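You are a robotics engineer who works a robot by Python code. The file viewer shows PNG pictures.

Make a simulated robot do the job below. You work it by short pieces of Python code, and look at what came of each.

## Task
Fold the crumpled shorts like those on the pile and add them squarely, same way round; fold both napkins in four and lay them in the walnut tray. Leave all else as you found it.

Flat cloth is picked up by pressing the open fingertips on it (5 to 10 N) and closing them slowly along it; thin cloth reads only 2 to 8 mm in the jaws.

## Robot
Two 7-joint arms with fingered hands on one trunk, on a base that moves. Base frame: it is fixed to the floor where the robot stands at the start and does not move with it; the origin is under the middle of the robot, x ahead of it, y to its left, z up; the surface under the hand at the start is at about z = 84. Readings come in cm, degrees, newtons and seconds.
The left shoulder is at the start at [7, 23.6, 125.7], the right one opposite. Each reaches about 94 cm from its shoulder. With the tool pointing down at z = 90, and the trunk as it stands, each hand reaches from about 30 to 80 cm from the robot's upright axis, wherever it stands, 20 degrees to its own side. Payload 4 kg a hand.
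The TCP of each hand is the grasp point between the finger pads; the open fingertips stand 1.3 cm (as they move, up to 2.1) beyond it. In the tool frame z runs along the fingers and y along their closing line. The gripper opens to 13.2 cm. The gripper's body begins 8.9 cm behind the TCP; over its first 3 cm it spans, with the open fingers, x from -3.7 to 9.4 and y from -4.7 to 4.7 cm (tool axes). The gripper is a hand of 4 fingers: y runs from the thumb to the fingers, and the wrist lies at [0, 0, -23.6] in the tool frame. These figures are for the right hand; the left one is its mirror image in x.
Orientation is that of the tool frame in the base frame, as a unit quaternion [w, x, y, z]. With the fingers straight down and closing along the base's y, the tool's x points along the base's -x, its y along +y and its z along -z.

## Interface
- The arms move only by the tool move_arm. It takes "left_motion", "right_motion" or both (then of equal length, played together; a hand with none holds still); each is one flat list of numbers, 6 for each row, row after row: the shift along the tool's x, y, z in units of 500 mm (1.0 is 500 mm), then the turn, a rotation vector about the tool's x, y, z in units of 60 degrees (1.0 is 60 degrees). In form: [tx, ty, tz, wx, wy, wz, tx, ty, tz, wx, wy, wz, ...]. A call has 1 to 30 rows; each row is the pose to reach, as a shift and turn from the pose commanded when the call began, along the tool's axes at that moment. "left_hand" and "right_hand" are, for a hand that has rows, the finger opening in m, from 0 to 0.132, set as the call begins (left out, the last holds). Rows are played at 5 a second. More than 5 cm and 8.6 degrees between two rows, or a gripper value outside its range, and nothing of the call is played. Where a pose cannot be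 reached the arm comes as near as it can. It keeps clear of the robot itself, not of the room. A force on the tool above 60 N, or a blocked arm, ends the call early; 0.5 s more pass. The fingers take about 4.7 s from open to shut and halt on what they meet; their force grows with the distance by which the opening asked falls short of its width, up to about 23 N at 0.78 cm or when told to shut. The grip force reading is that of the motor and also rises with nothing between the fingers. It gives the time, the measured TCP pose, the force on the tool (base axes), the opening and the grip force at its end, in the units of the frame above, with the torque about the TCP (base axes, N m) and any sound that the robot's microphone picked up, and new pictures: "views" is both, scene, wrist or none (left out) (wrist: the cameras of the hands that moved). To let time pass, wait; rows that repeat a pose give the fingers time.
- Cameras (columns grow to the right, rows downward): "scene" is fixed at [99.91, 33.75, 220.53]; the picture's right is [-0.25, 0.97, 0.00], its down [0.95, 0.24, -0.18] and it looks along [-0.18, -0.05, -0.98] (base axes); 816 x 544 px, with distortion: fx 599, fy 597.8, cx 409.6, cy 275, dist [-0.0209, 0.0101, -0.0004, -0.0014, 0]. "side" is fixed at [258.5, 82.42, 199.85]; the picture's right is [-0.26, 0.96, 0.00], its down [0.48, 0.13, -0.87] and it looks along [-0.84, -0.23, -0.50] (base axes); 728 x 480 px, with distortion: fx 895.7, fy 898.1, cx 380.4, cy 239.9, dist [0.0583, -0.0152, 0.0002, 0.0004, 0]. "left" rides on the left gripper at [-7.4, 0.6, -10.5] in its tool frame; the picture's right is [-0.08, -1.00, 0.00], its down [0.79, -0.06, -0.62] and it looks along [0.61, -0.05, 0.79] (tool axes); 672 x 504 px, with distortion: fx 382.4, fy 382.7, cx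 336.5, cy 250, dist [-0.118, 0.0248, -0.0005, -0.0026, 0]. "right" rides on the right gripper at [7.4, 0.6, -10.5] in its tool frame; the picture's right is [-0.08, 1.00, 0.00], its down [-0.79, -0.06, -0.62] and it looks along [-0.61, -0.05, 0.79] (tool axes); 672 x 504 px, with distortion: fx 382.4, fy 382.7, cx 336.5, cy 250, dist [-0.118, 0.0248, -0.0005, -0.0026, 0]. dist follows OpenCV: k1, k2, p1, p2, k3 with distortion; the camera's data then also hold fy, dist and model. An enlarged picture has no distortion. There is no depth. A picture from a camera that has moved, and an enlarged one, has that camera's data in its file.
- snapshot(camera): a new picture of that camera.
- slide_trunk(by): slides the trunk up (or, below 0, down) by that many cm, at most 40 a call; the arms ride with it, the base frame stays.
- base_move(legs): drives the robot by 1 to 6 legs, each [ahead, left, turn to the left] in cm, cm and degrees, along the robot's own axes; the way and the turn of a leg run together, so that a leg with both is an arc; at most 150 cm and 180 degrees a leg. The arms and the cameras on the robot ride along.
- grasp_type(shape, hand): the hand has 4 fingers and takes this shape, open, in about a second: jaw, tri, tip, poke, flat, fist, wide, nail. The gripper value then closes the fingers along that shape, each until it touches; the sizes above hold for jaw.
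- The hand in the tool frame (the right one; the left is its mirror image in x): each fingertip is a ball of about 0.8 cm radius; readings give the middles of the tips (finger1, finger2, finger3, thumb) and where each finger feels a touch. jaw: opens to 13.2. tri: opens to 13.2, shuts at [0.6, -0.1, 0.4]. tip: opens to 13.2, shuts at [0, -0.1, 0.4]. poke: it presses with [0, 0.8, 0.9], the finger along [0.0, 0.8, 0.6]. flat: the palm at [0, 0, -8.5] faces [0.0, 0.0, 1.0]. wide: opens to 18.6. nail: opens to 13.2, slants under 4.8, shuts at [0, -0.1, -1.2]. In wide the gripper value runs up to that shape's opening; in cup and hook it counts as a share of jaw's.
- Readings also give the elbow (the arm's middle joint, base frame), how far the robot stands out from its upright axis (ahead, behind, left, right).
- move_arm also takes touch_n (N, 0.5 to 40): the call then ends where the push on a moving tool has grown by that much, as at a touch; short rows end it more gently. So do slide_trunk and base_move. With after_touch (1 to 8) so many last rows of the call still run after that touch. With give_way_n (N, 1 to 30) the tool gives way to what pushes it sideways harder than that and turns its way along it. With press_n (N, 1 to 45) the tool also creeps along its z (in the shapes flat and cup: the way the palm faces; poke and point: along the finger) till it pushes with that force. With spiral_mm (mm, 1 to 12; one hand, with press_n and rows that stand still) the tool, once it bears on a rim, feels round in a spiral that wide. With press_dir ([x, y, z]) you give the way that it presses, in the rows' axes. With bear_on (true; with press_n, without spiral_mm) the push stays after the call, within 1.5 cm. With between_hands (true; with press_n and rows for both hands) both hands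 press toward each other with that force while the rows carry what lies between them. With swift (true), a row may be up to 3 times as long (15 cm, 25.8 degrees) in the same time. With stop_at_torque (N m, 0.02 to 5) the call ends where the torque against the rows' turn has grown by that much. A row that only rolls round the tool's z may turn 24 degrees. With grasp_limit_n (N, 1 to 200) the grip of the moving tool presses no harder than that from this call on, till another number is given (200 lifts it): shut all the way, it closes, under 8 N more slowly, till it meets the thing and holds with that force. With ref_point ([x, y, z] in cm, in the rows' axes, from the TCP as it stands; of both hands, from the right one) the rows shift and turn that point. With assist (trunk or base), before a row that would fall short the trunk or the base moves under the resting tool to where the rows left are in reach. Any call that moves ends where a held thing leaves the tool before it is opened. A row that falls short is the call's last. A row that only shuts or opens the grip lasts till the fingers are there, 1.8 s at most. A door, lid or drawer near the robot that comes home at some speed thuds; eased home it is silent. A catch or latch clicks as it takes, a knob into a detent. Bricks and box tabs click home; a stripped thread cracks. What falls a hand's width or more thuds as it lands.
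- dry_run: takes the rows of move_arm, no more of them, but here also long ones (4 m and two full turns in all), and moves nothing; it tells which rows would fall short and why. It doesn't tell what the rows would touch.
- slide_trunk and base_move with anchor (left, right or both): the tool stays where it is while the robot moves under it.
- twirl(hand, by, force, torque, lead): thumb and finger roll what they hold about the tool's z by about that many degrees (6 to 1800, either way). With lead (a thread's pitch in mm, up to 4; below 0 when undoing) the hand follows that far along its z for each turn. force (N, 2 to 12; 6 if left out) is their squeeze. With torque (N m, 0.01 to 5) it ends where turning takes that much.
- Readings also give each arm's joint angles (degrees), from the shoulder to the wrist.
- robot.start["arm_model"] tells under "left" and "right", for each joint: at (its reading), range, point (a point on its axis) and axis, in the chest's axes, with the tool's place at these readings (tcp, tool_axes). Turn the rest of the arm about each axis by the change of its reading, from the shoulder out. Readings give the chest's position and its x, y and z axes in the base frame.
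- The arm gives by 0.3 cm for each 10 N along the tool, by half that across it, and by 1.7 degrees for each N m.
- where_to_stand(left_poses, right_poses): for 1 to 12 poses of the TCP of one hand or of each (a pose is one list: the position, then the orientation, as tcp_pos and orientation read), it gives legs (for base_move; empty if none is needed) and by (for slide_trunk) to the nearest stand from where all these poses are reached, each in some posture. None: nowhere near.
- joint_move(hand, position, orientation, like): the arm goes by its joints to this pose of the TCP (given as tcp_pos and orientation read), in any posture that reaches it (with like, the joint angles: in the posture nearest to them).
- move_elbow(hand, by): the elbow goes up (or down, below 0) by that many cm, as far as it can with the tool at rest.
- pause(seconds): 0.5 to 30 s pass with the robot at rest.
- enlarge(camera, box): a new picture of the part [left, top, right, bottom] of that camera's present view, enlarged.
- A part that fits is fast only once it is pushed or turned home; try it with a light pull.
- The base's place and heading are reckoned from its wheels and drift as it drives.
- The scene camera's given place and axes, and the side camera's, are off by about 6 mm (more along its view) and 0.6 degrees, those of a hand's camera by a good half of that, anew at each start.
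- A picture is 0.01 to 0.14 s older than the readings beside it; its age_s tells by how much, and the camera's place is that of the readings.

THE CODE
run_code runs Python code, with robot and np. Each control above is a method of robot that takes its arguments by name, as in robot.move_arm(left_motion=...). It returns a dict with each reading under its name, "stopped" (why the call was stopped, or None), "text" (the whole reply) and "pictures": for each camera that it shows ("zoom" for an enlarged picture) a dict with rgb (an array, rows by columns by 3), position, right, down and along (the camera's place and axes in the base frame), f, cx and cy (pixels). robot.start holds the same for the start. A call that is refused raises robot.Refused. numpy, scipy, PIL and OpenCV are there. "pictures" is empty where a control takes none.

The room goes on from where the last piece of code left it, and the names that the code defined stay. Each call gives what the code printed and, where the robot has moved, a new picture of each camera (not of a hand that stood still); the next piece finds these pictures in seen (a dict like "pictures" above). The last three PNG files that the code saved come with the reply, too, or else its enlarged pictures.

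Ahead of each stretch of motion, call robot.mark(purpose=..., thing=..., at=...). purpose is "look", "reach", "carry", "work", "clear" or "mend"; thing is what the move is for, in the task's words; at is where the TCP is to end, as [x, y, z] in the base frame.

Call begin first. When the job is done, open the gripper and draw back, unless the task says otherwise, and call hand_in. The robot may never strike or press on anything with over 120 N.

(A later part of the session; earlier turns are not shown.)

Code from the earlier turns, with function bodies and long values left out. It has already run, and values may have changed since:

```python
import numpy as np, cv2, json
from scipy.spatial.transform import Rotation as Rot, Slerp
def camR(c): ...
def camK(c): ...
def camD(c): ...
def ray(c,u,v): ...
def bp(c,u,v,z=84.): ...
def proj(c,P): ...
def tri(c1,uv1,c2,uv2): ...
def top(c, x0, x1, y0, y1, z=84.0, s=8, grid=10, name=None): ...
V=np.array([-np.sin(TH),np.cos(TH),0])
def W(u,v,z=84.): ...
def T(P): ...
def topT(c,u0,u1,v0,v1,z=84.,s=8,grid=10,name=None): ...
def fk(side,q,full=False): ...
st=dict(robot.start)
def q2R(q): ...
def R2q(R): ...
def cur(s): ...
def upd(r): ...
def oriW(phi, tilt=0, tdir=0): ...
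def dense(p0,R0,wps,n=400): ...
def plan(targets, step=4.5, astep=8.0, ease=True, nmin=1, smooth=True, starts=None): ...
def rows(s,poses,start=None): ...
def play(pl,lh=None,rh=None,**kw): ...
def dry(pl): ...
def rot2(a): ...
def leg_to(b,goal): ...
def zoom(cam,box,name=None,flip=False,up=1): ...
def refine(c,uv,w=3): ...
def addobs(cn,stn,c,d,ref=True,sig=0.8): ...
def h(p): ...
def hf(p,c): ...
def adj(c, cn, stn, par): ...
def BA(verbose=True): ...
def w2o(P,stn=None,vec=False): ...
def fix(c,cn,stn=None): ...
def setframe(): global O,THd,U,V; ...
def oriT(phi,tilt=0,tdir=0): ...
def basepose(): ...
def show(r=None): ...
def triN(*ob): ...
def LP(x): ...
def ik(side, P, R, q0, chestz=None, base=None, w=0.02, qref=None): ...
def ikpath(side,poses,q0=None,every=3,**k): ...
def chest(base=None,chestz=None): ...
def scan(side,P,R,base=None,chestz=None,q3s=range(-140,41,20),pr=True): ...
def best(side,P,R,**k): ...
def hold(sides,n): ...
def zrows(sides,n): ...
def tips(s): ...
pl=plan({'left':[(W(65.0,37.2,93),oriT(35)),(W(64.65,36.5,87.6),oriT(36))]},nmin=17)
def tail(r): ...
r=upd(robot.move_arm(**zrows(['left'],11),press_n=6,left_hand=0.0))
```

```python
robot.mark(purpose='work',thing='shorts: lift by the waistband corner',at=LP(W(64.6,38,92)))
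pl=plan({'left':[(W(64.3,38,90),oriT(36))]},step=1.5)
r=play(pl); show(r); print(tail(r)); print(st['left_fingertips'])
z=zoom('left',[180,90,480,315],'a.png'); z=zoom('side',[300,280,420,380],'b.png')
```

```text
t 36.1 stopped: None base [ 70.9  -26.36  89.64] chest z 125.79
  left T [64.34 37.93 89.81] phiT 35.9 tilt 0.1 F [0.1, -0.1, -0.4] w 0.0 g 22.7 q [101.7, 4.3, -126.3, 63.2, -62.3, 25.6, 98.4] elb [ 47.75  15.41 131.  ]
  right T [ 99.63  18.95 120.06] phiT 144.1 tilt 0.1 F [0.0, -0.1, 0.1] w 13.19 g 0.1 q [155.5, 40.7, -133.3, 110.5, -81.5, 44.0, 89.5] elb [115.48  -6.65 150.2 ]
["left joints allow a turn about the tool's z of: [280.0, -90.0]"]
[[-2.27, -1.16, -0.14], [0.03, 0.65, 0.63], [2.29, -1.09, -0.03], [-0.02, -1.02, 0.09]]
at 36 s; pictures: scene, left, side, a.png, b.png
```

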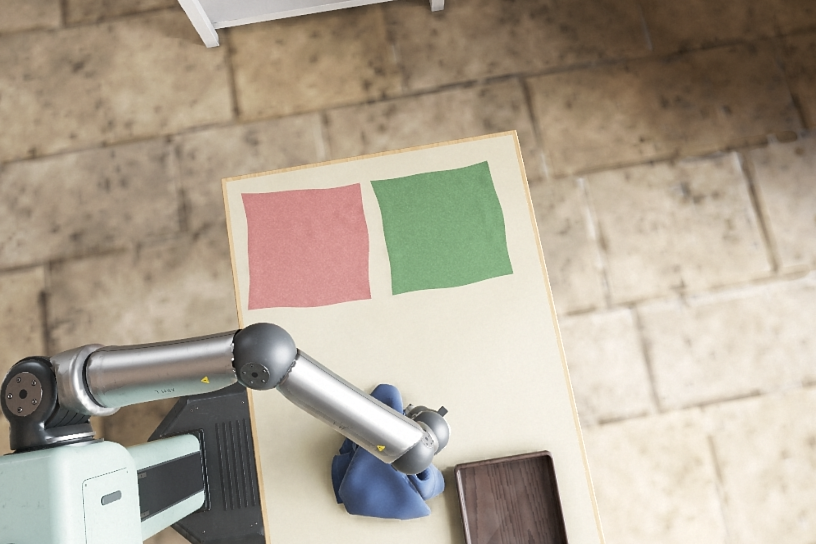

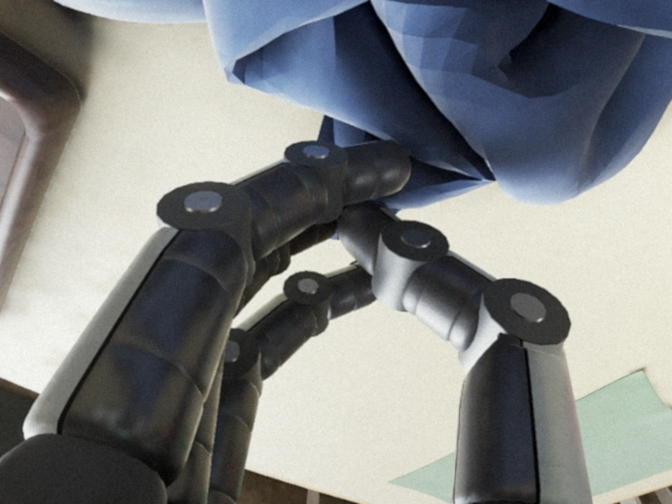

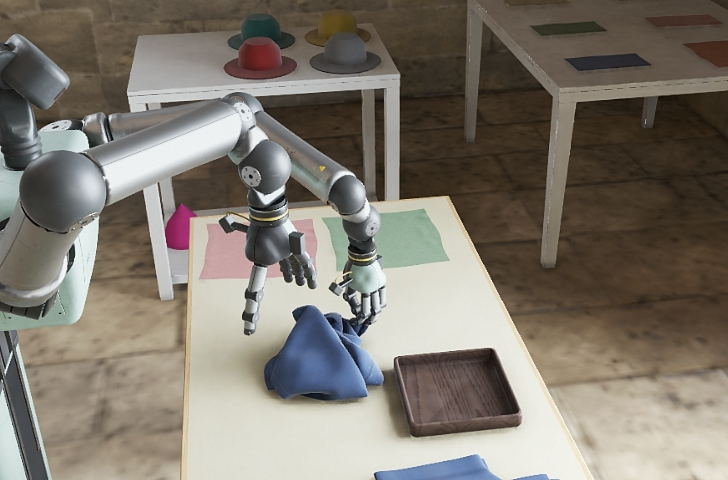

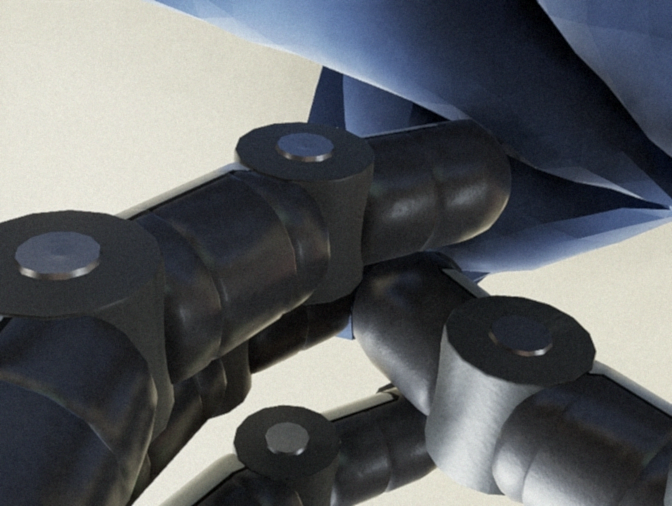

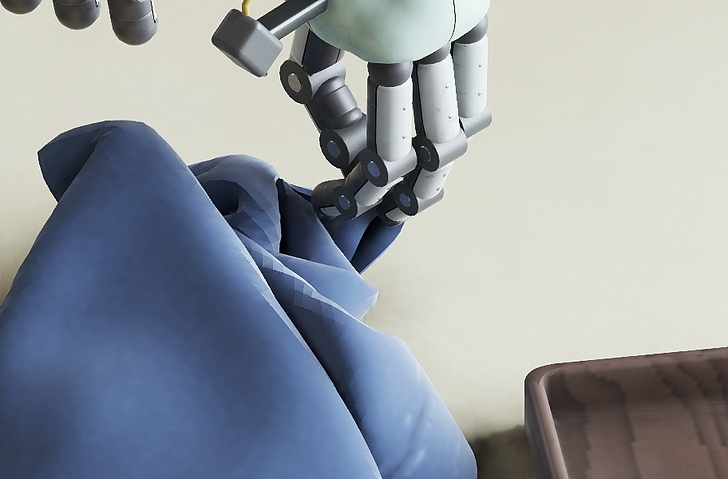

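```python
tg={'left':[(W(63.5,34,110),oriT(45,8,80)),(W(61,27,134),oriT(60,32,70))],'right':[(W(99,20,116),oriT(205)),(W(97,21,111),oriT(262))]}
pl=plan(tg,step=3.2); d=dry(pl); ikpath('left',pl['left'],every=4); ikpath('right',pl['right'],every=4)
```

```text
17 rows; every row is in reach
left fingertips at the last pose, as now bent (base frame): [[113.3, 24.9, 133.2], [111.2, 26.9, 133.8], [108.7, 25.2, 133.7], [111.0, 25.3, 133.4]]
right fingertips at the last pose, as now bent (base frame): [[150.7, 29.4, 110.5], [148.5, 28.7, 110.5], [146.3, 28.0, 110.5], [144.1, 43.0, 110.6]]
   [64.14 36.49 98.42] [ 111.   11. -121.   75.  -67.   24.  106.] err 0.0 0.0 elb [ 44.  14. 137.]
   [ 63.57  34.23 108.97] [ 121.   16. -115.   85.  -73.   25.  113.] err 0.0 0.0 elb [ 41.  11. 143.]
   [ 62.56  31.16 120.8 ] [ 133.   27. -106.   98.  -76.   23.  126.] err 0.0 0.0 elb [ 35.   6. 147.]
   [ 61.19  27.48 132.54] [144.  33. -99. 104. -80.  24. 135.] err 0.0 0.0 elb [ 31.  -0. 150.]
   [ 61.  27. 134.] [145.  34. -98. 104. -81.  25. 136.] err 0.0 0.0 elb [ 31.  -1. 151.]
   [ 99.5   19.46 118.35] [ 154.   39. -136.  111.  -77.   43.   65.] err 0.0 0.0 elb [115.  -6. 150.]
   [ 99.06  19.97 116.21] [ 153.   39. -138.  112.  -72.   41.   37.] err 0.0 0.0 elb [115.  -5. 150.]
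   [ 98.23  20.4  113.77] [ 152.   37. -140.  114.  -67.   39.   11.] err 0.0 0.0 elb [114.  -4. 150.]
   [ 97.15  20.93 111.31] [ 150.   35. -142.  115.  -62.   37.  -13.] err 0.0 0.0 elb [113.  -3. 150.]
   [ 97.  21. 111.] [ 150.   35. -143.  115.  -61.   37.  -16.] err 0.0 0.0 elb [113.  -3. 150.]
at 36 s; pictures: scene, side
```

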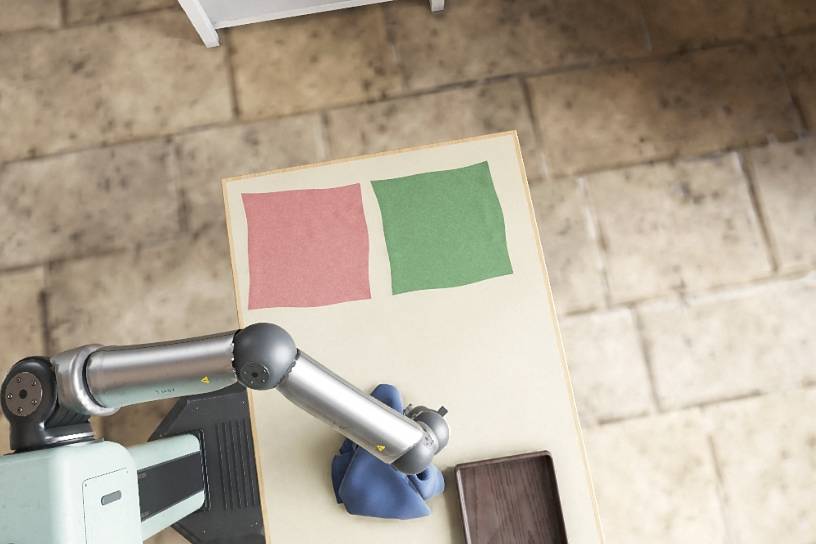

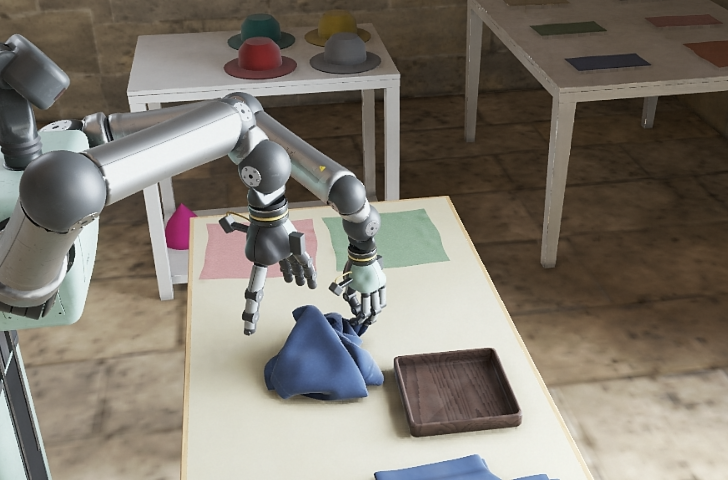

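```python
tg={'left':[(W(63.5,34,110),oriT(45,8,80)),(W(61,27,134),oriT(60,32,70))],'right':[(W(99,15,116),oriT(195)),(W(97,11,111),oriT(245))]}
pl=plan(tg,step=3.2); d=dry(pl)
if 'every row' in d['text']:
    robot.mark(purpose='work',thing='shorts: lift by the waistband corner to shake them out',at=LP(W(61,27,154)))
    r=play(pl); show(r); print(tail(r))
    if not r['stopped']:
        r=upd(robot.slide_trunk(by=20)); show(r); print(tail(r))
```

```text
16 rows; every row is in reach
left fingertips at the last pose, as now bent (base frame): [[113.3, 24.9, 133.2], [111.2, 26.9, 133.8], [108.7, 25.2, 133.7], [111.0, 25.3, 133.4]]
right fingertips at the last pose, as now bent (base frame): [[152.8, 19.3, 110.5], [150.5, 19.3, 110.5], [148.2, 19.3, 110.5], [150.5, 34.2, 110.6]]
t 40.5 stopped: None base [ 70.9  -26.36  89.64] chest z 125.83
  left T [ 60.87  27.08 133.95] phiT 58.5 tilt 31.8 F [0.6, 0.2, -1.9] w 0.0 g 23.5 q [151.5, 32.9, -106.2, 105.2, -73.7, 28.2, 138.4] elb [ 31.15  -3.33 152.51]
  right T [ 96.86  10.99 111.03] phiT -114.8 tilt 0.3 F [0.2, 0.2, 0.1] w 13.19 g 0.1 q [151.7, 51.2, -128.6, 135.2, -74.2, 33.7, 10.1] elb [120.09  -7.16 145.78]
["left joints allow a turn about the tool's z of: [320.0, -30.0]", "right joints allow a turn about the tool's z of: [160.0, -180.0]"]
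t 43.6 stopped: None base [ 70.9  -26.36  89.64] chest z 145.7
  left T [ 60.85  27.14 153.89] phiT 58.5 tilt 31.8 F [0.4, 0.2, -2.1] w 0.0 g 23.3 q [151.4, 32.9, -106.0, 105.0, -74.0, 28.3, 138.2] elb [ 31.16  -3.32 172.41]
  right T [ 96.79  11.04 130.93] phiT -114.8 tilt 0.2 F [0.1, 0.0, 0.2] w 13.19 g 0.0 q [151.7, 51.1, -128.4, 135.3, -74.3, 33.8, 10.3] elb [120.11  -7.18 165.69]
[]
at 44 s; pictures: scene, right, left, side
```

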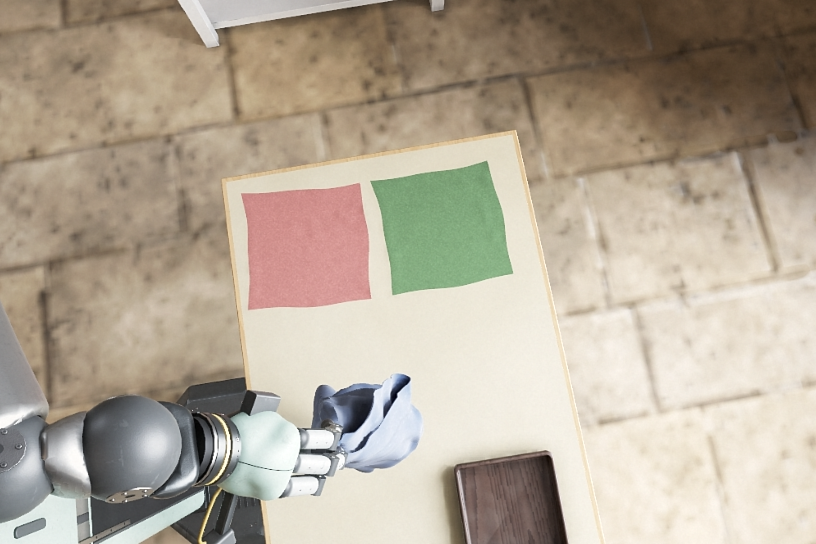

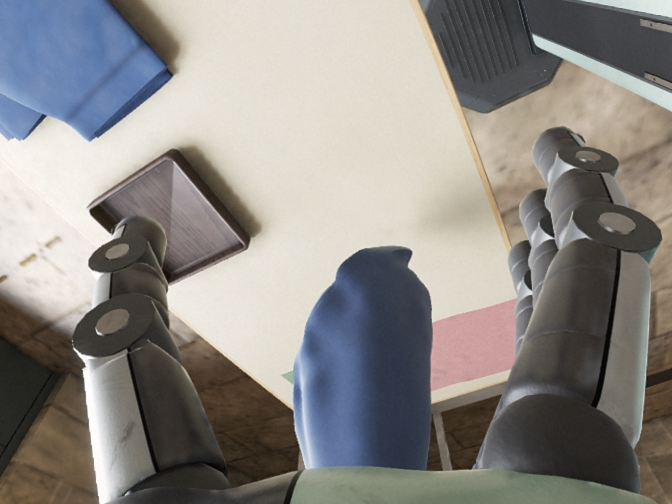

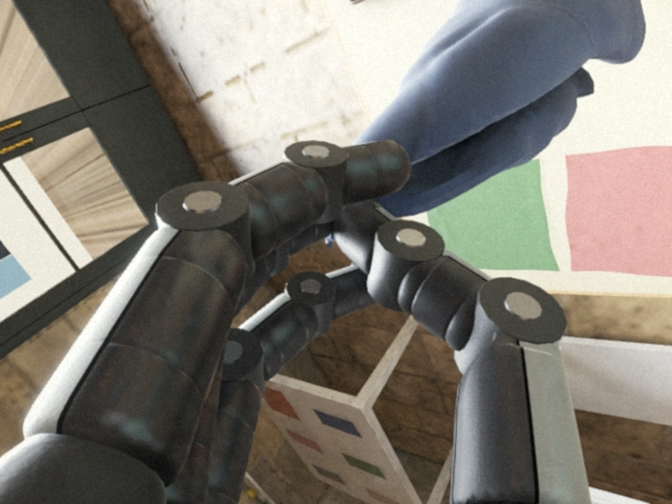

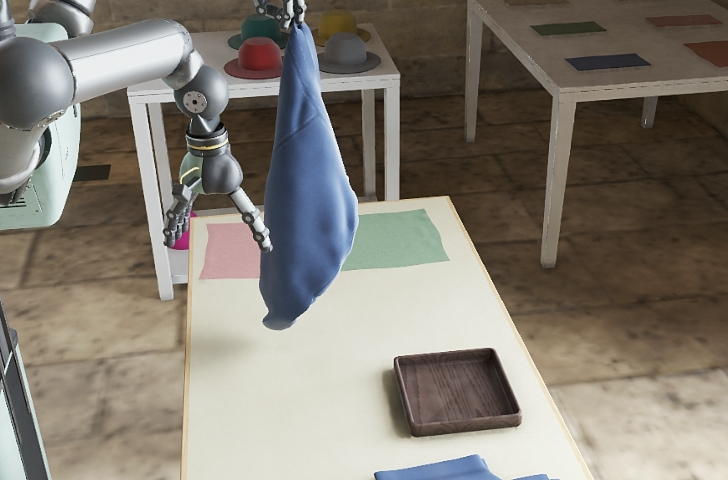

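```python
zd=zoom('side',[230,15,400,340],'a.png',up=2)
zs=zoom('scene',[290,355,440,490],'b.png',up=2)
zl=zoom('left',[330,0,672,230],'c.png',up=2)
```

```text
at 48 s; pictures: a.png, b.png, c.png
```

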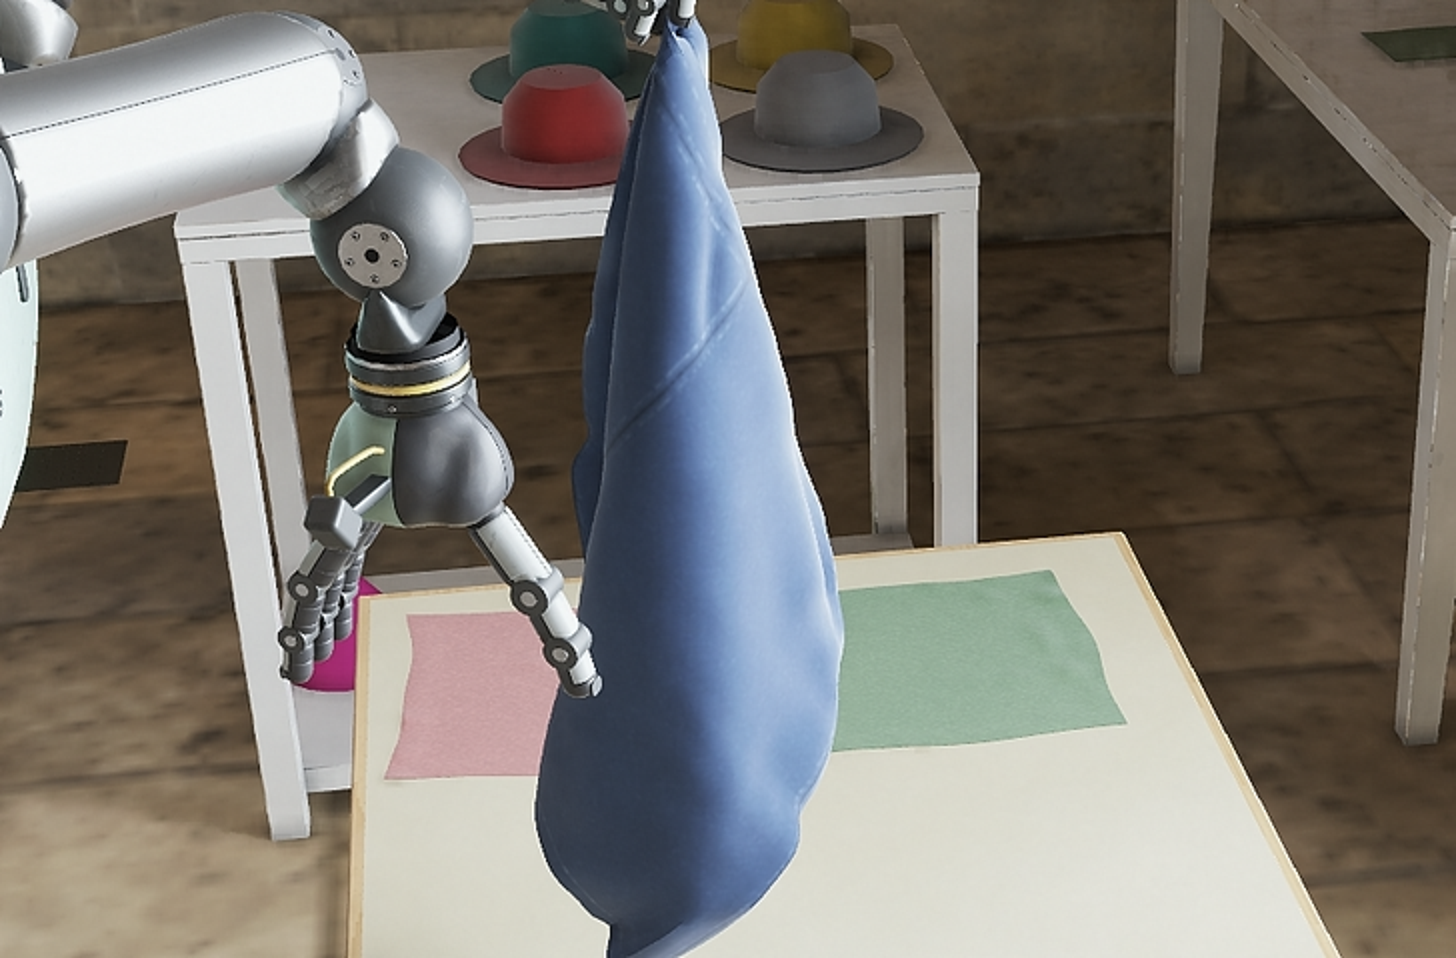

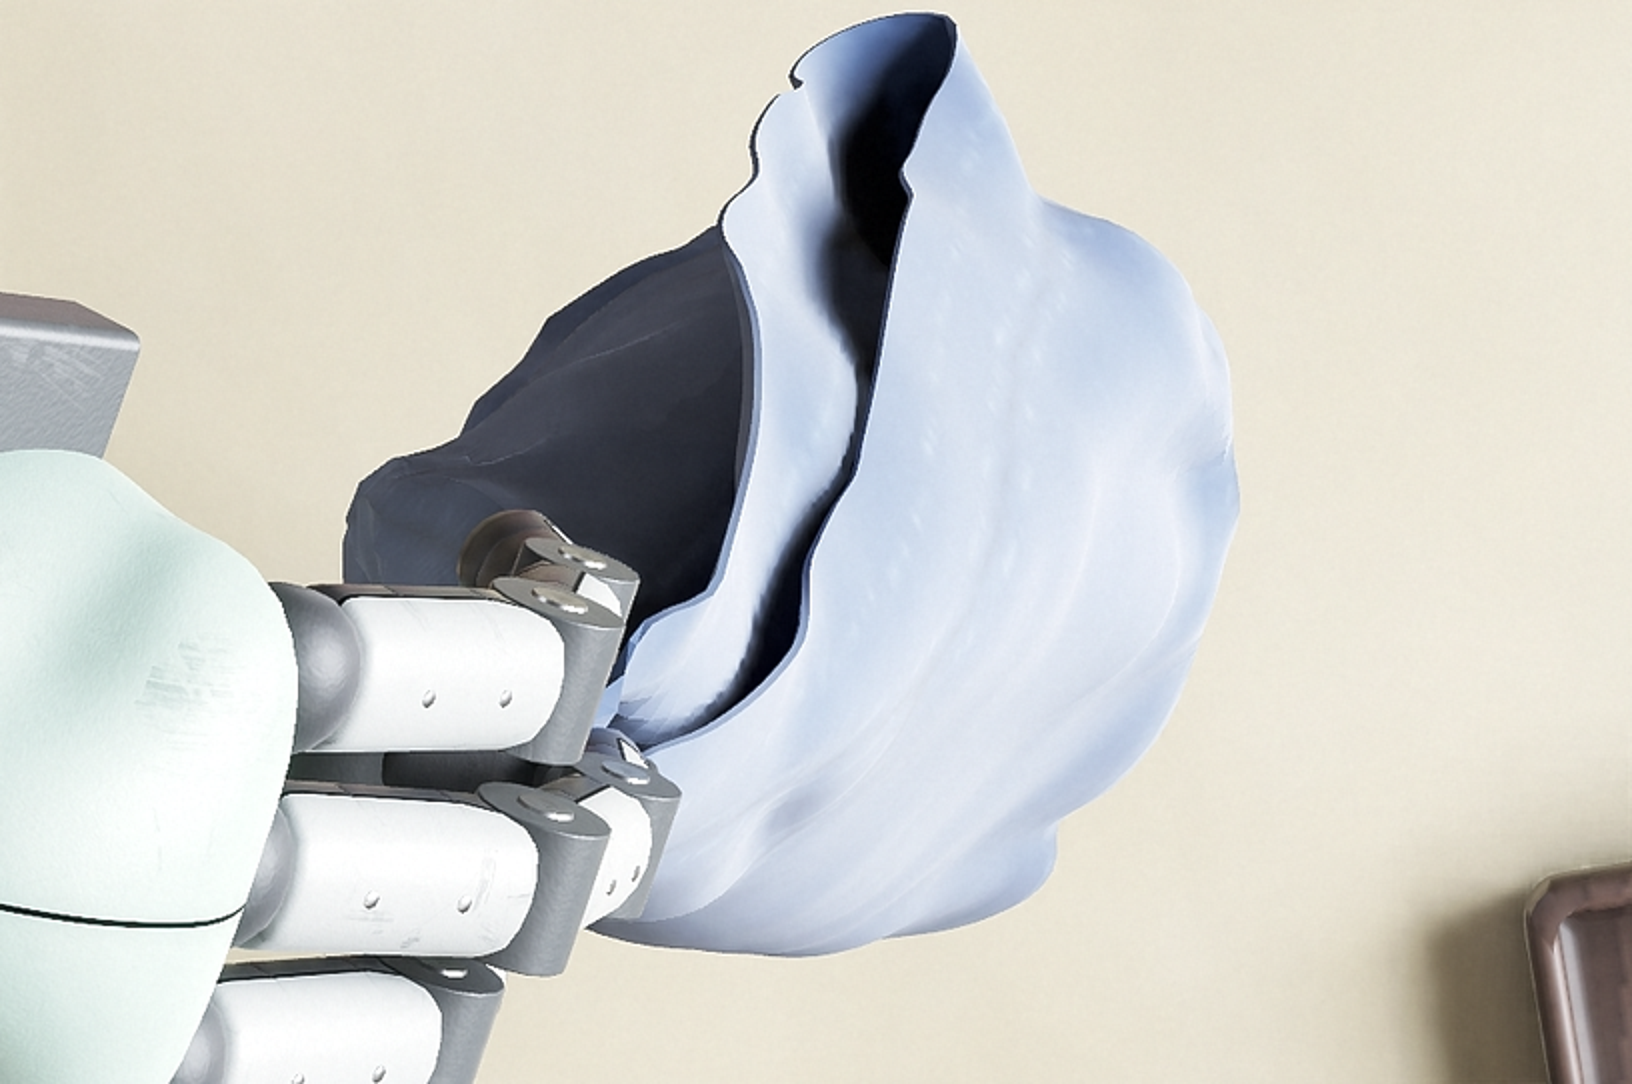

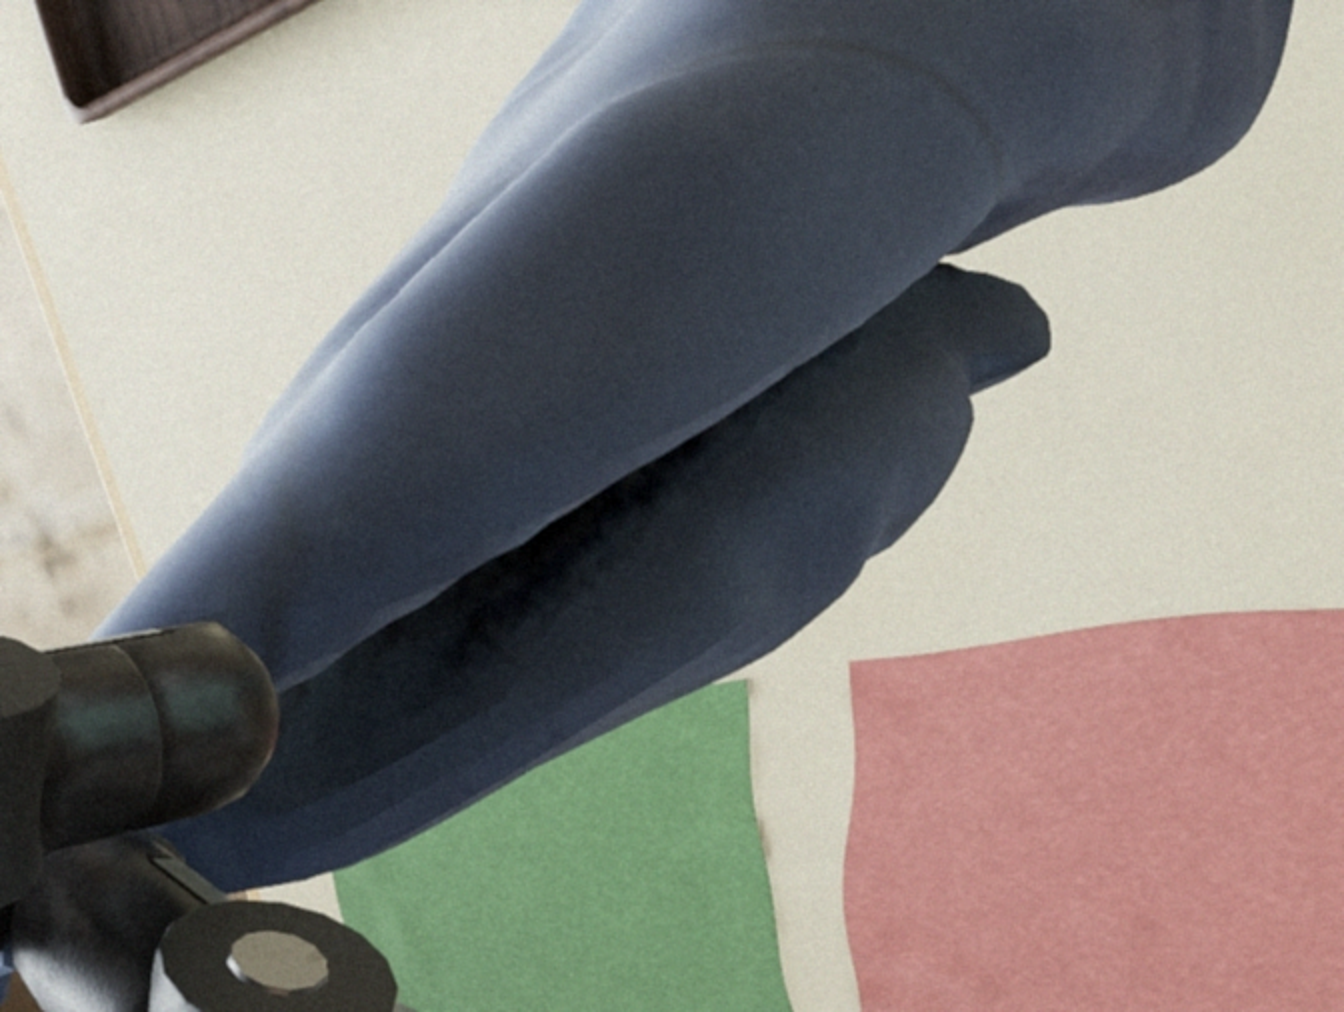

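```python
fs,fd,fl=fix(zs,'scene'),fix(zd,'side'),fix(zl,'left')
print('B',triN((fs,h((950,20))),(fl,h((1048,330)))))
z1=zoom('side',[265,0,335,46],'a.png')
z2=zoom('left',[290,160,430,265],'b.png')
z3=zoom('right',[270,215,470,480],'c.png',flip=True,up=2)
sn=robot.snapshot(camera='side')['pictures']['side']; f=fix(sn,'side')
for zz in (85,90,95,100): print(zz,proj(f,W(60,26,zz)))
```

```text
B (array([46.01, 26.12, 65.  ]), array([4.23, 4.23]))
85 [[307.6  331.69]]
90 [[306.58 312.68]]
95 [[305.52 293.19]]
100 [[304.44 273.19]]
at 50 s; pictures: a.png, b.png, c.png
```

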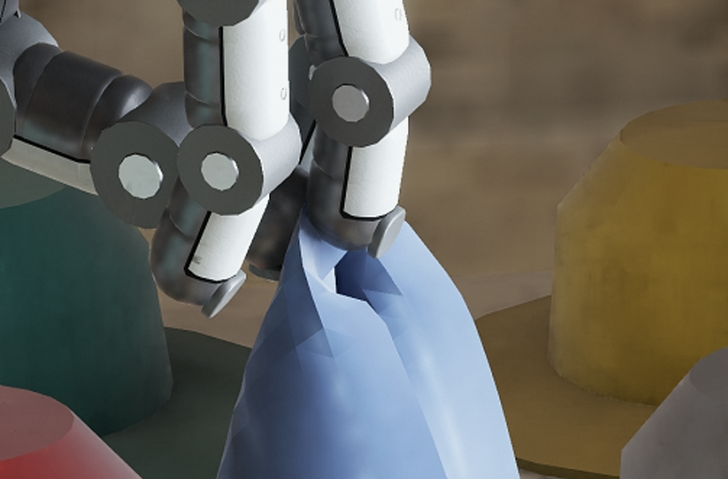

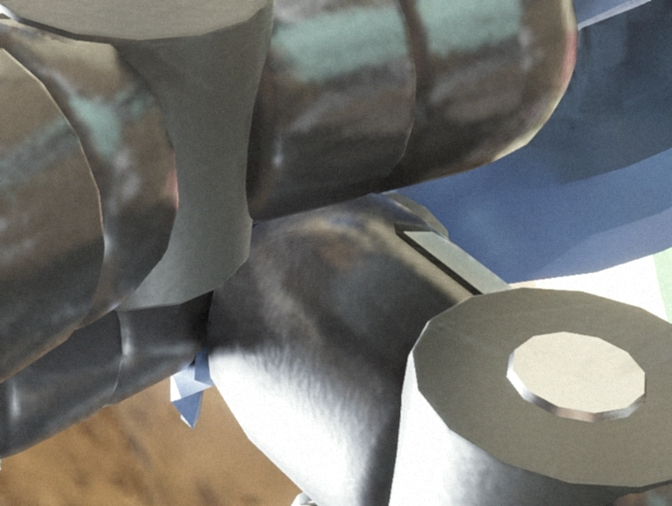

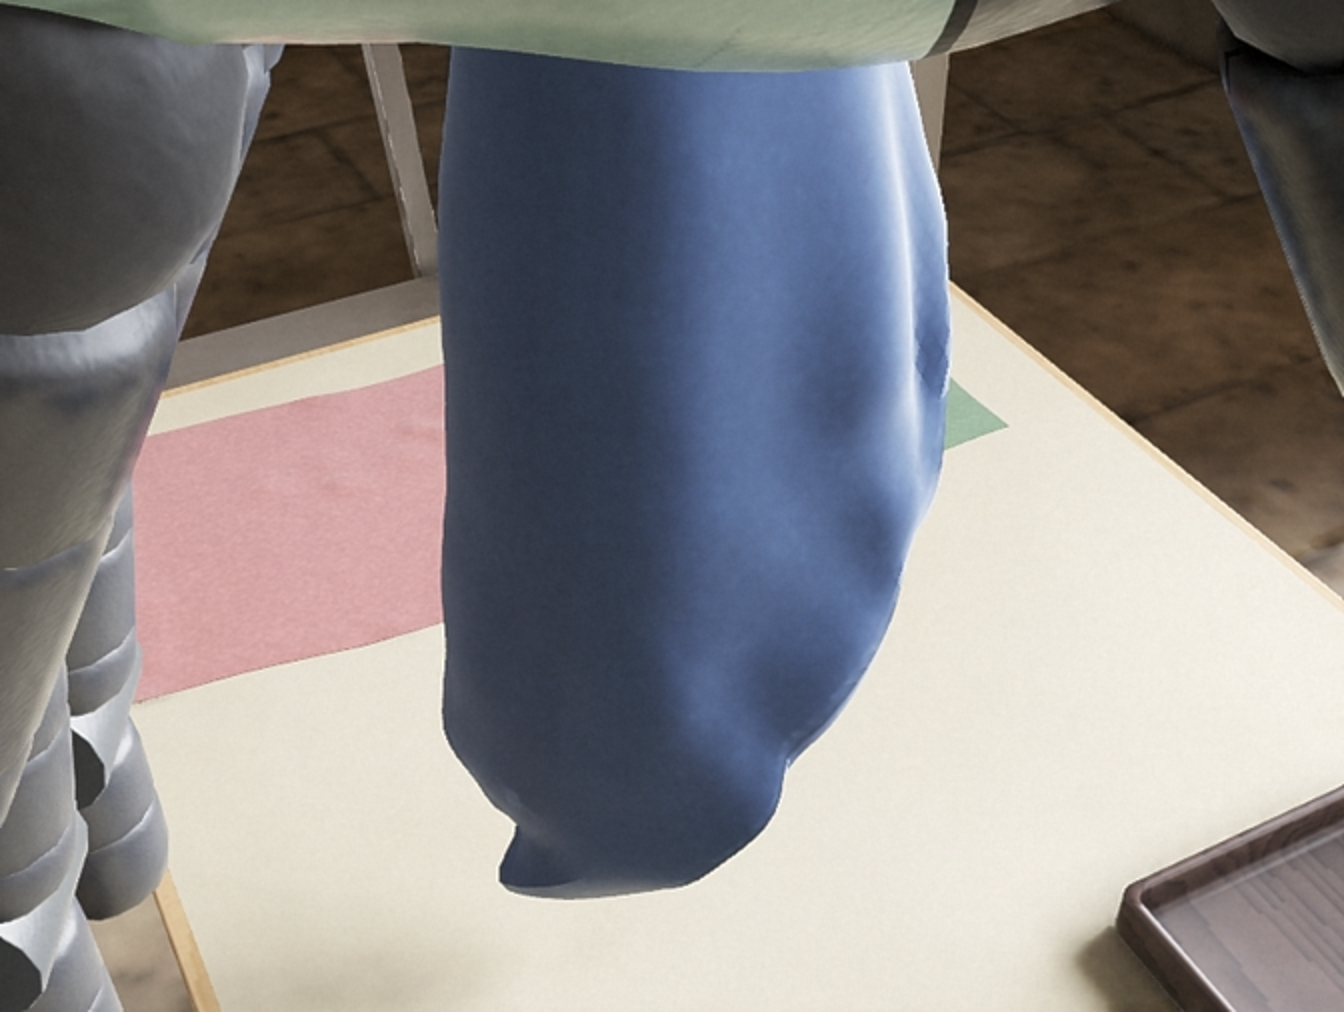

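```python
PL=cur('left')[0]
for zz in (110,114,118,122,126):
    p=bp(fs,*h((950,20)),z=zz); print(zz,T(p),'dist %.1f'%np.linalg.norm(p-PL),'leftzoom',proj(fl,p)[0]*2,'side',proj(fd,p)[0]*2)
for zz in (95,100,105,110,115,120):
    p=bp(fl,*h((1048,330)),z=zz); print(zz,T(p),'dist %.1f'%np.linalg.norm(p-PL),'scenezoom',proj(fs,p)[0]*2,'side',proj(fd,p)[0]*2)
zs=zoom('scene',[290,355,440,490],'b.png',up=1)
zl=zoom('left',[330,0,672,230],'c.png',up=1)
```

```text
110 [ 49.9   31.95 110.  ] dist 45.5 leftzoom [667.83 554.33] side [758.15 562.96]
114 [ 50.1   32.13 114.  ] dist 41.6 leftzoom [636.81 590.16] side [758.94 514.64]
118 [ 50.29  32.3  118.  ] dist 37.8 leftzoom [602.18 630.15] side [759.75 465.23]
122 [ 50.48  32.48 122.  ] dist 34.0 leftzoom [563.29 675.05] side [760.58 414.67]
126 [ 50.68  32.65 126.  ] dist 30.2 leftzoom [519.3  725.85] side [761.43 362.94]
95 [50.84 21.29 95.  ] dist 60.0 scenezoom [580.12 150.58] side [624.27 758.89]
100 [ 51.93  21.13 100.  ] dist 55.0 scenezoom [554.87 193.08] side [619.08 709.  ]
105 [ 53.03  20.97 105.  ] dist 49.9 scenezoom [527.35 239.41] side [613.7 657.3]
110 [ 54.13  20.81 110.  ] dist 44.9 scenezoom [497.24 290.11] side [608.13 603.69]
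115 [ 55.23  20.65 115.  ] dist 39.8 scenezoom [464.15 345.82] side [602.34 548.06]
120 [ 56.33  20.49 120.  ] dist 34.8 scenezoom [427.62 407.33] side [596.33 490.29]
at 50 s; pictures: b.png, c.png
```

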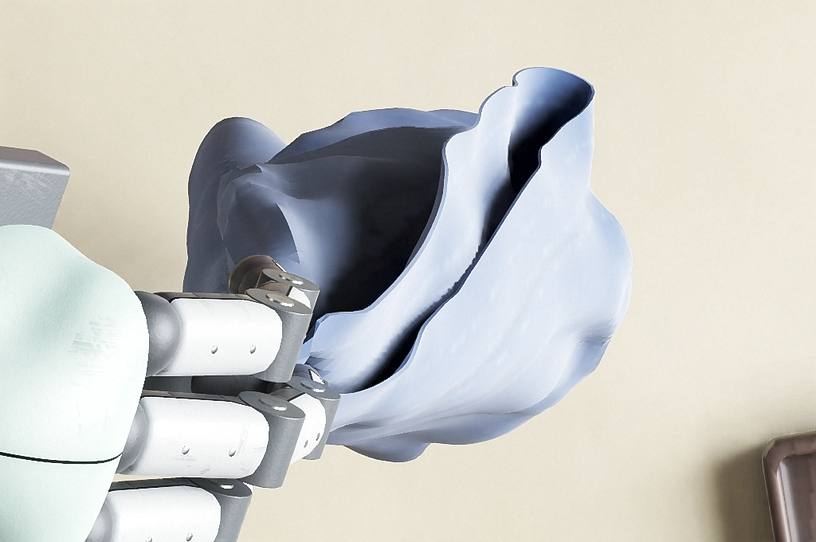

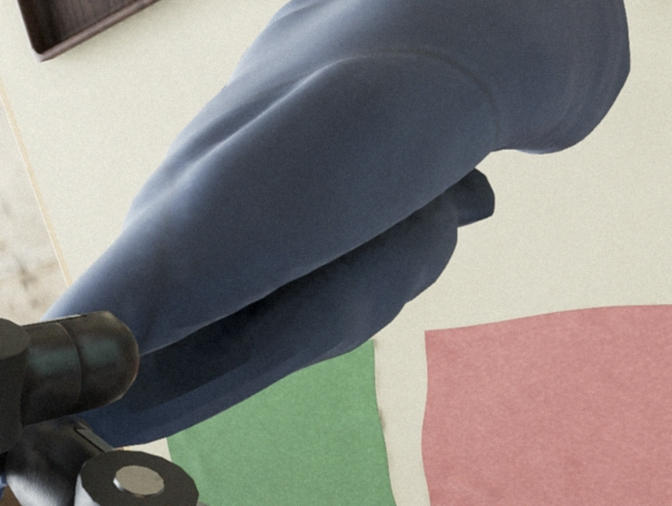

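```python
PL,RL=cur('left')
def roll(R,a): return R@Rot.from_rotvec([0,0,np.radians(a)]).as_matrix()
for td,tl in((150,45),(160,45),(170,45),(150,55)):
    dz=oriT(td+90,tl,td)[:,2]; B=W(61+12*np.cos(np.radians(td-180)),27+12*np.sin(np.radians(td-180)),118)
    print(td,tl,'pre',best('right',B-16*dz,oriT(td+90,tl,td)),'\n       at ',best('right',B,oriT(td+90,tl,td)))
td,tl=155,48; Rr=oriT(td+90,tl,td); B=W(61+12*np.cos(np.radians(td-180)),27+12*np.sin(np.radians(td-180)),118)
Pr=B-17*Rr[:,2]
P0,R0=cur('right'); sl=Slerp([0,1],Rot.from_matrix([R0,Rr]))
tg={'left':[(PL,roll(RL,87)),(PL+np.array([0,0,-2.]),roll(RL,174))],'right':[((P0+Pr)/2,sl(0.5).as_matrix()),(Pr,Rr)]}
pl=plan(tg,astep=8.0); d=dry(pl); print(T(Pr))
```

```text
150 45 pre m  -1 [ 58.  60. -35. 145. -75.  -1.  18.] [124.  -3. 138.] 
       at  m  16 [ 52.  42. -55. 128. -66. -26.   2.] [116.   3. 130.]
160 45 pre m  12 [ 64.  64. -45. 132. -68.  10.  -2.] [125.  -4. 140.] 
       at  m  23 [ 62.  46. -65. 121. -57. -11.  -9.] [118.   4. 134.]
170 45 pre m  25 [ 95.  65. -85. 119. -54.  24. -15.] [125.  -3. 148.] 
       at  m  32 [ 79.  47. -85. 112. -47.   5. -17.] [118.   5. 141.]
150 55 pre m  -4 [ 38.  80. -35. 148. -44.  -3.   1.] [129. -13. 141.] 
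       at  m  14 [ 29.  39. -35. 130. -61. -28. -16.] [115.  -4. 122.]
23 rows; every row is in reach
left fingertips at the last pose, as now bent (base frame): [[108.8, 27.0, 152.8], [111.1, 25.9, 151.1], [113.4, 27.1, 152.6], [111.1, 26.9, 152.4]]
right fingertips at the last pose, as now bent (base frame): [[137.1, 18.7, 127.4], [135.6, 18.7, 129.1], [134.0, 18.7, 130.8], [135.7, 33.6, 129.2]]
[ 83.33  16.59 129.38]
at 50 s; pictures: scene, side
```

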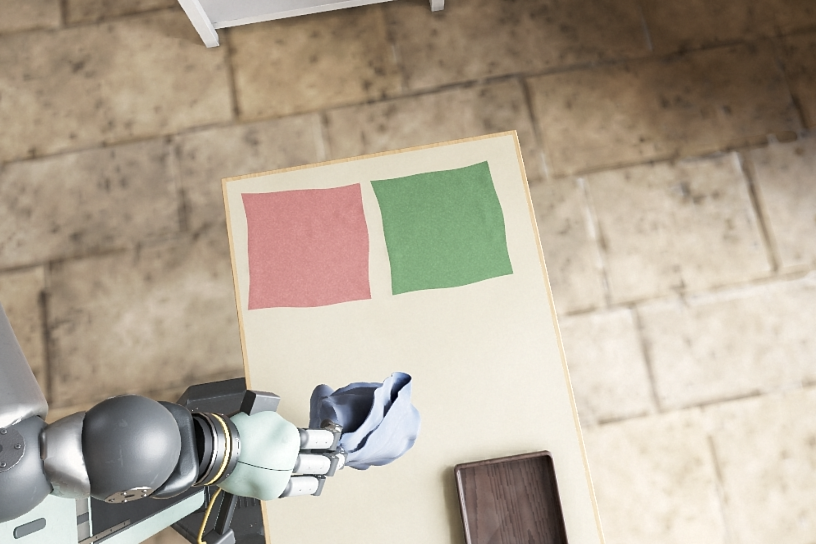

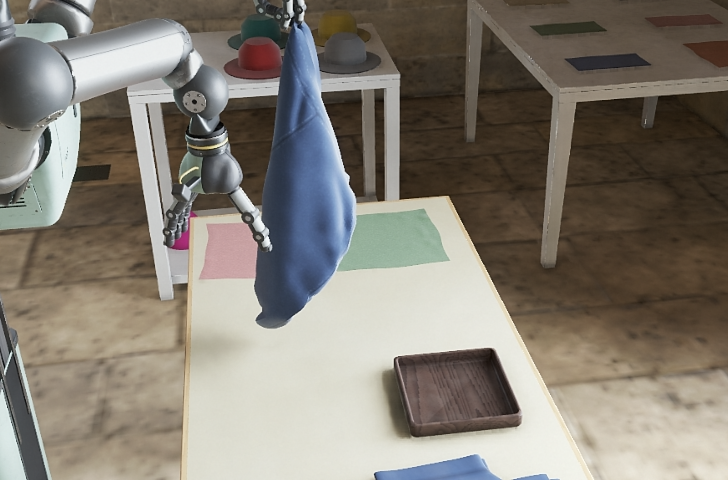

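```python
td,tl=162,46; Rr=oriT(td+90,tl,td); B=W(61+12*np.cos(np.radians(td-180)),28+12*np.sin(np.radians(td-180)),114.5)
Pr=B-19*Rr[:,2]
sl=Slerp([0,1],Rot.from_matrix([R0,Rr]))
tg={'left':[(PL+0.5*V,roll(RL,70)),(PL+V,roll(RL,140)),(PL+V+np.array([0,0,-4.5]),roll(RL,168))],'right':[(P0+(Pr-P0)*0.4,sl(0.4).as_matrix()),(P0+(Pr-P0)*0.8,sl(0.8).as_matrix()),(Pr,Rr)]}
pl=plan(tg,astep=7.5); d=dry(pl)
if 'every row' in d['text']:
    robot.mark(purpose='work',thing='shorts: turn the second waistband corner toward the right hand',at=LP(tg['left'][-1][0]))
    r=play(pl); show(r); print(tail(r))
```

```text
24 rows; every row is in reach
left fingertips at the last pose, as now bent (base frame): [[108.3, 27.7, 150.1], [110.7, 26.9, 148.6], [112.9, 28.2, 150.2], [110.6, 27.8, 149.9]]
right fingertips at the last pose, as now bent (base frame): [[138.5, 22.9, 125.8], [136.9, 22.7, 127.4], [135.3, 22.5, 129.1], [135.2, 37.5, 127.5]]
t 54.9 stopped: None base [ 70.9  -26.36  89.64] chest z 145.79
  left T [ 60.86  28.13 149.45] phiT -107.2 tilt 31.9 F [0.0, 0.2, -1.8] w 0.0 g 22.6 q [153.1, 33.3, -114.7, 111.1, -64.0, 25.0, -24.6] elb [ 30.81  -3.83 172.51]
  right T [ 85.53  20.07 127.76] phiT -108.2 tilt 46.0 F [0.1, -0.6, 0.3] w 13.19 g 0.2 q [124.5, 71.9, -121.9, 130.6, -37.9, 17.5, -5.4] elb [126.67  -8.37 151.99]
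["left joints allow a turn about the tool's z of: [150.0, -200.0]", "right joints allow a turn about the tool's z of: [170.0, -170.0]"]
at 55 s; pictures: scene, right, left, side
```

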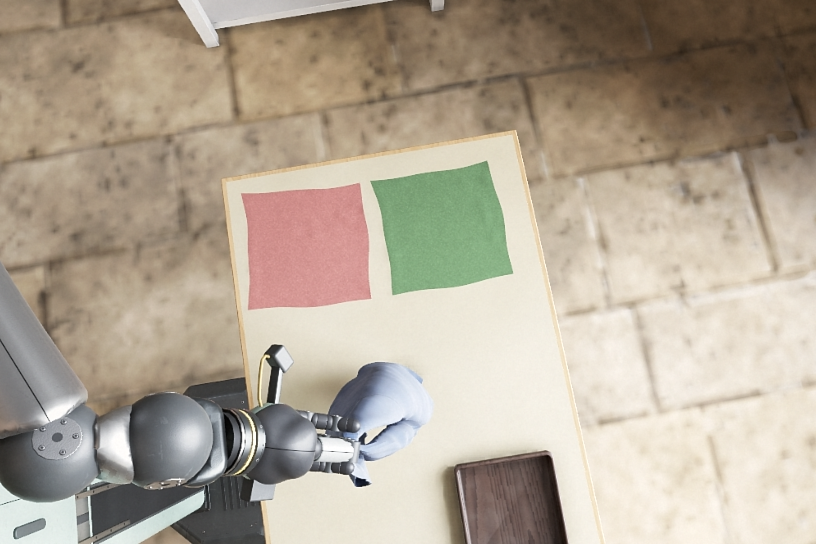

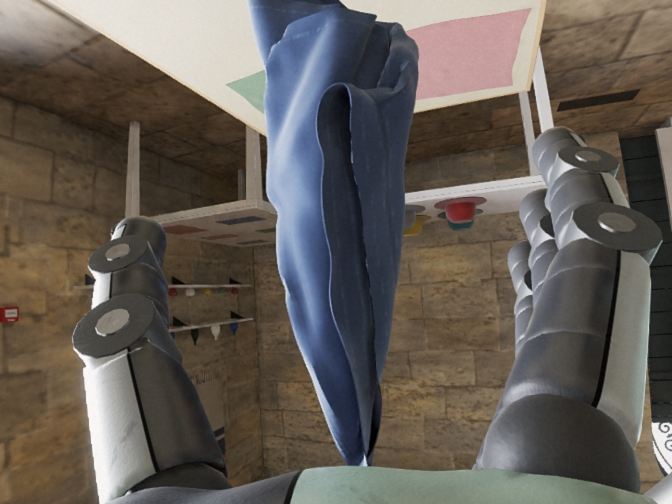

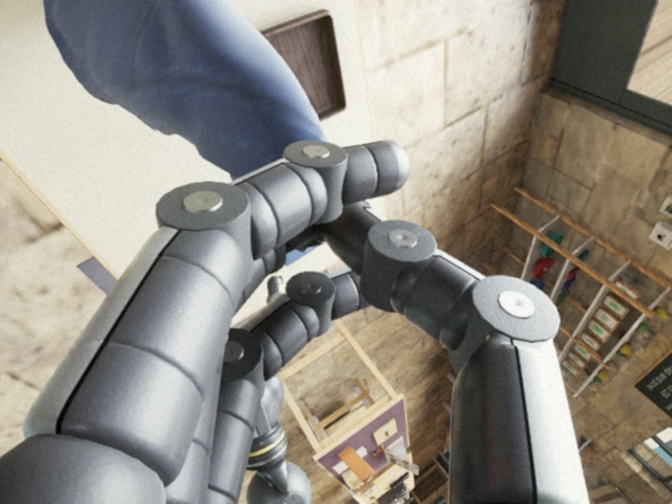

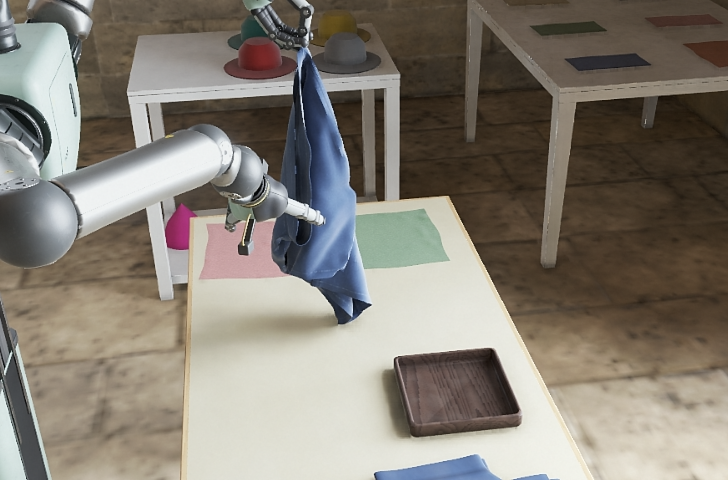

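```python
zr=zoom('right',[250,20,450,170],'a.png')
zd=zoom('side',[250,170,380,300],'b.png')
zs=zoom('scene',[310,410,430,500],'c.png')
```

```text
at 58 s; pictures: a.png, b.png, c.png
```

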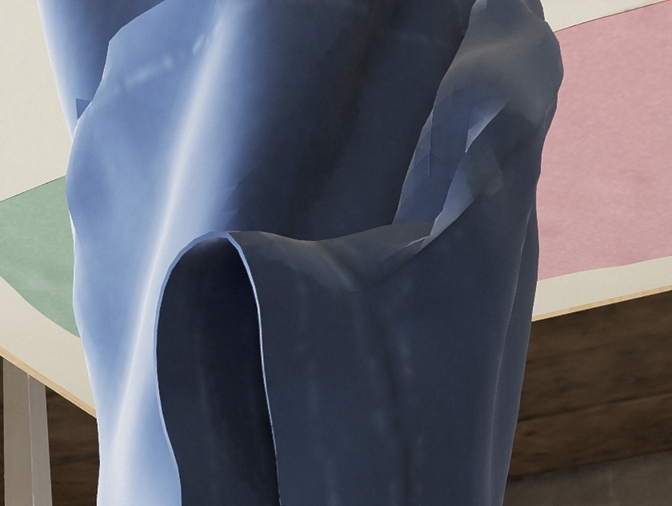

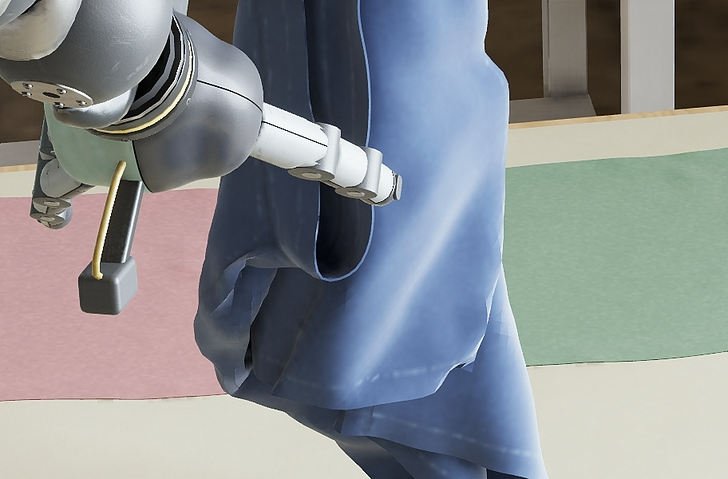

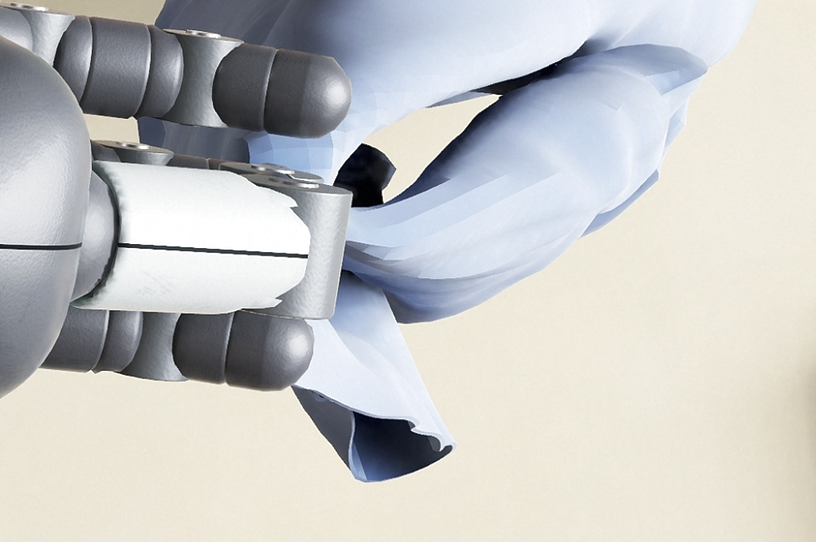

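```python
fs,fd,fr=fix(zs,'scene'),fix(zd,'side'),fix(zr,'right')
print('B',triN((fs,(385,481)),(fd,(332,280)),(fr,(220,233))))
print('B side+right',triN((fd,(332,280)),(fr,(220,233))))
print('edge far',triN((fs,(453,447)),(fd,(373,225)),(fr,(156,340))))
print('edge near',triN((fs,(350,460)),(fd,(317,245)),(fr,(258,300))))
print('seam at band',triN((fd,(290,266)),(fr,(335,240))))
print('seam kink',triN((fd,(248,260)),(fr,(432,235))))
# is the cloth at rest?
a=robot.snapshot(camera='right')['pictures']['right']; zr2=zoom('right',[250,20,450,170],'a.png')
print(np.abs(zr2['rgb'].astype(int)-zr['rgb']).mean())
```

```text
B (array([ 71.98,  26.  , 113.69]), array([0.26, 0.22, 0.42]))
B side+right (array([ 73.67,  25.72, 114.66]), array([0.13, 0.13]))
edge far (array([ 71.09,  28.29, 115.88]), array([0.3 , 0.19, 0.47]))
edge near (array([ 71.04,  25.37, 115.23]), array([0.36, 0.17, 0.49]))
seam at band (array([ 71.  ,  23.78, 114.09]), array([0.07, 0.07]))
seam kink (array([ 69.34,  21.71, 113.69]), array([0.05, 0.05]))
24.541350029801116
at 61 s; pictures: a.png
```

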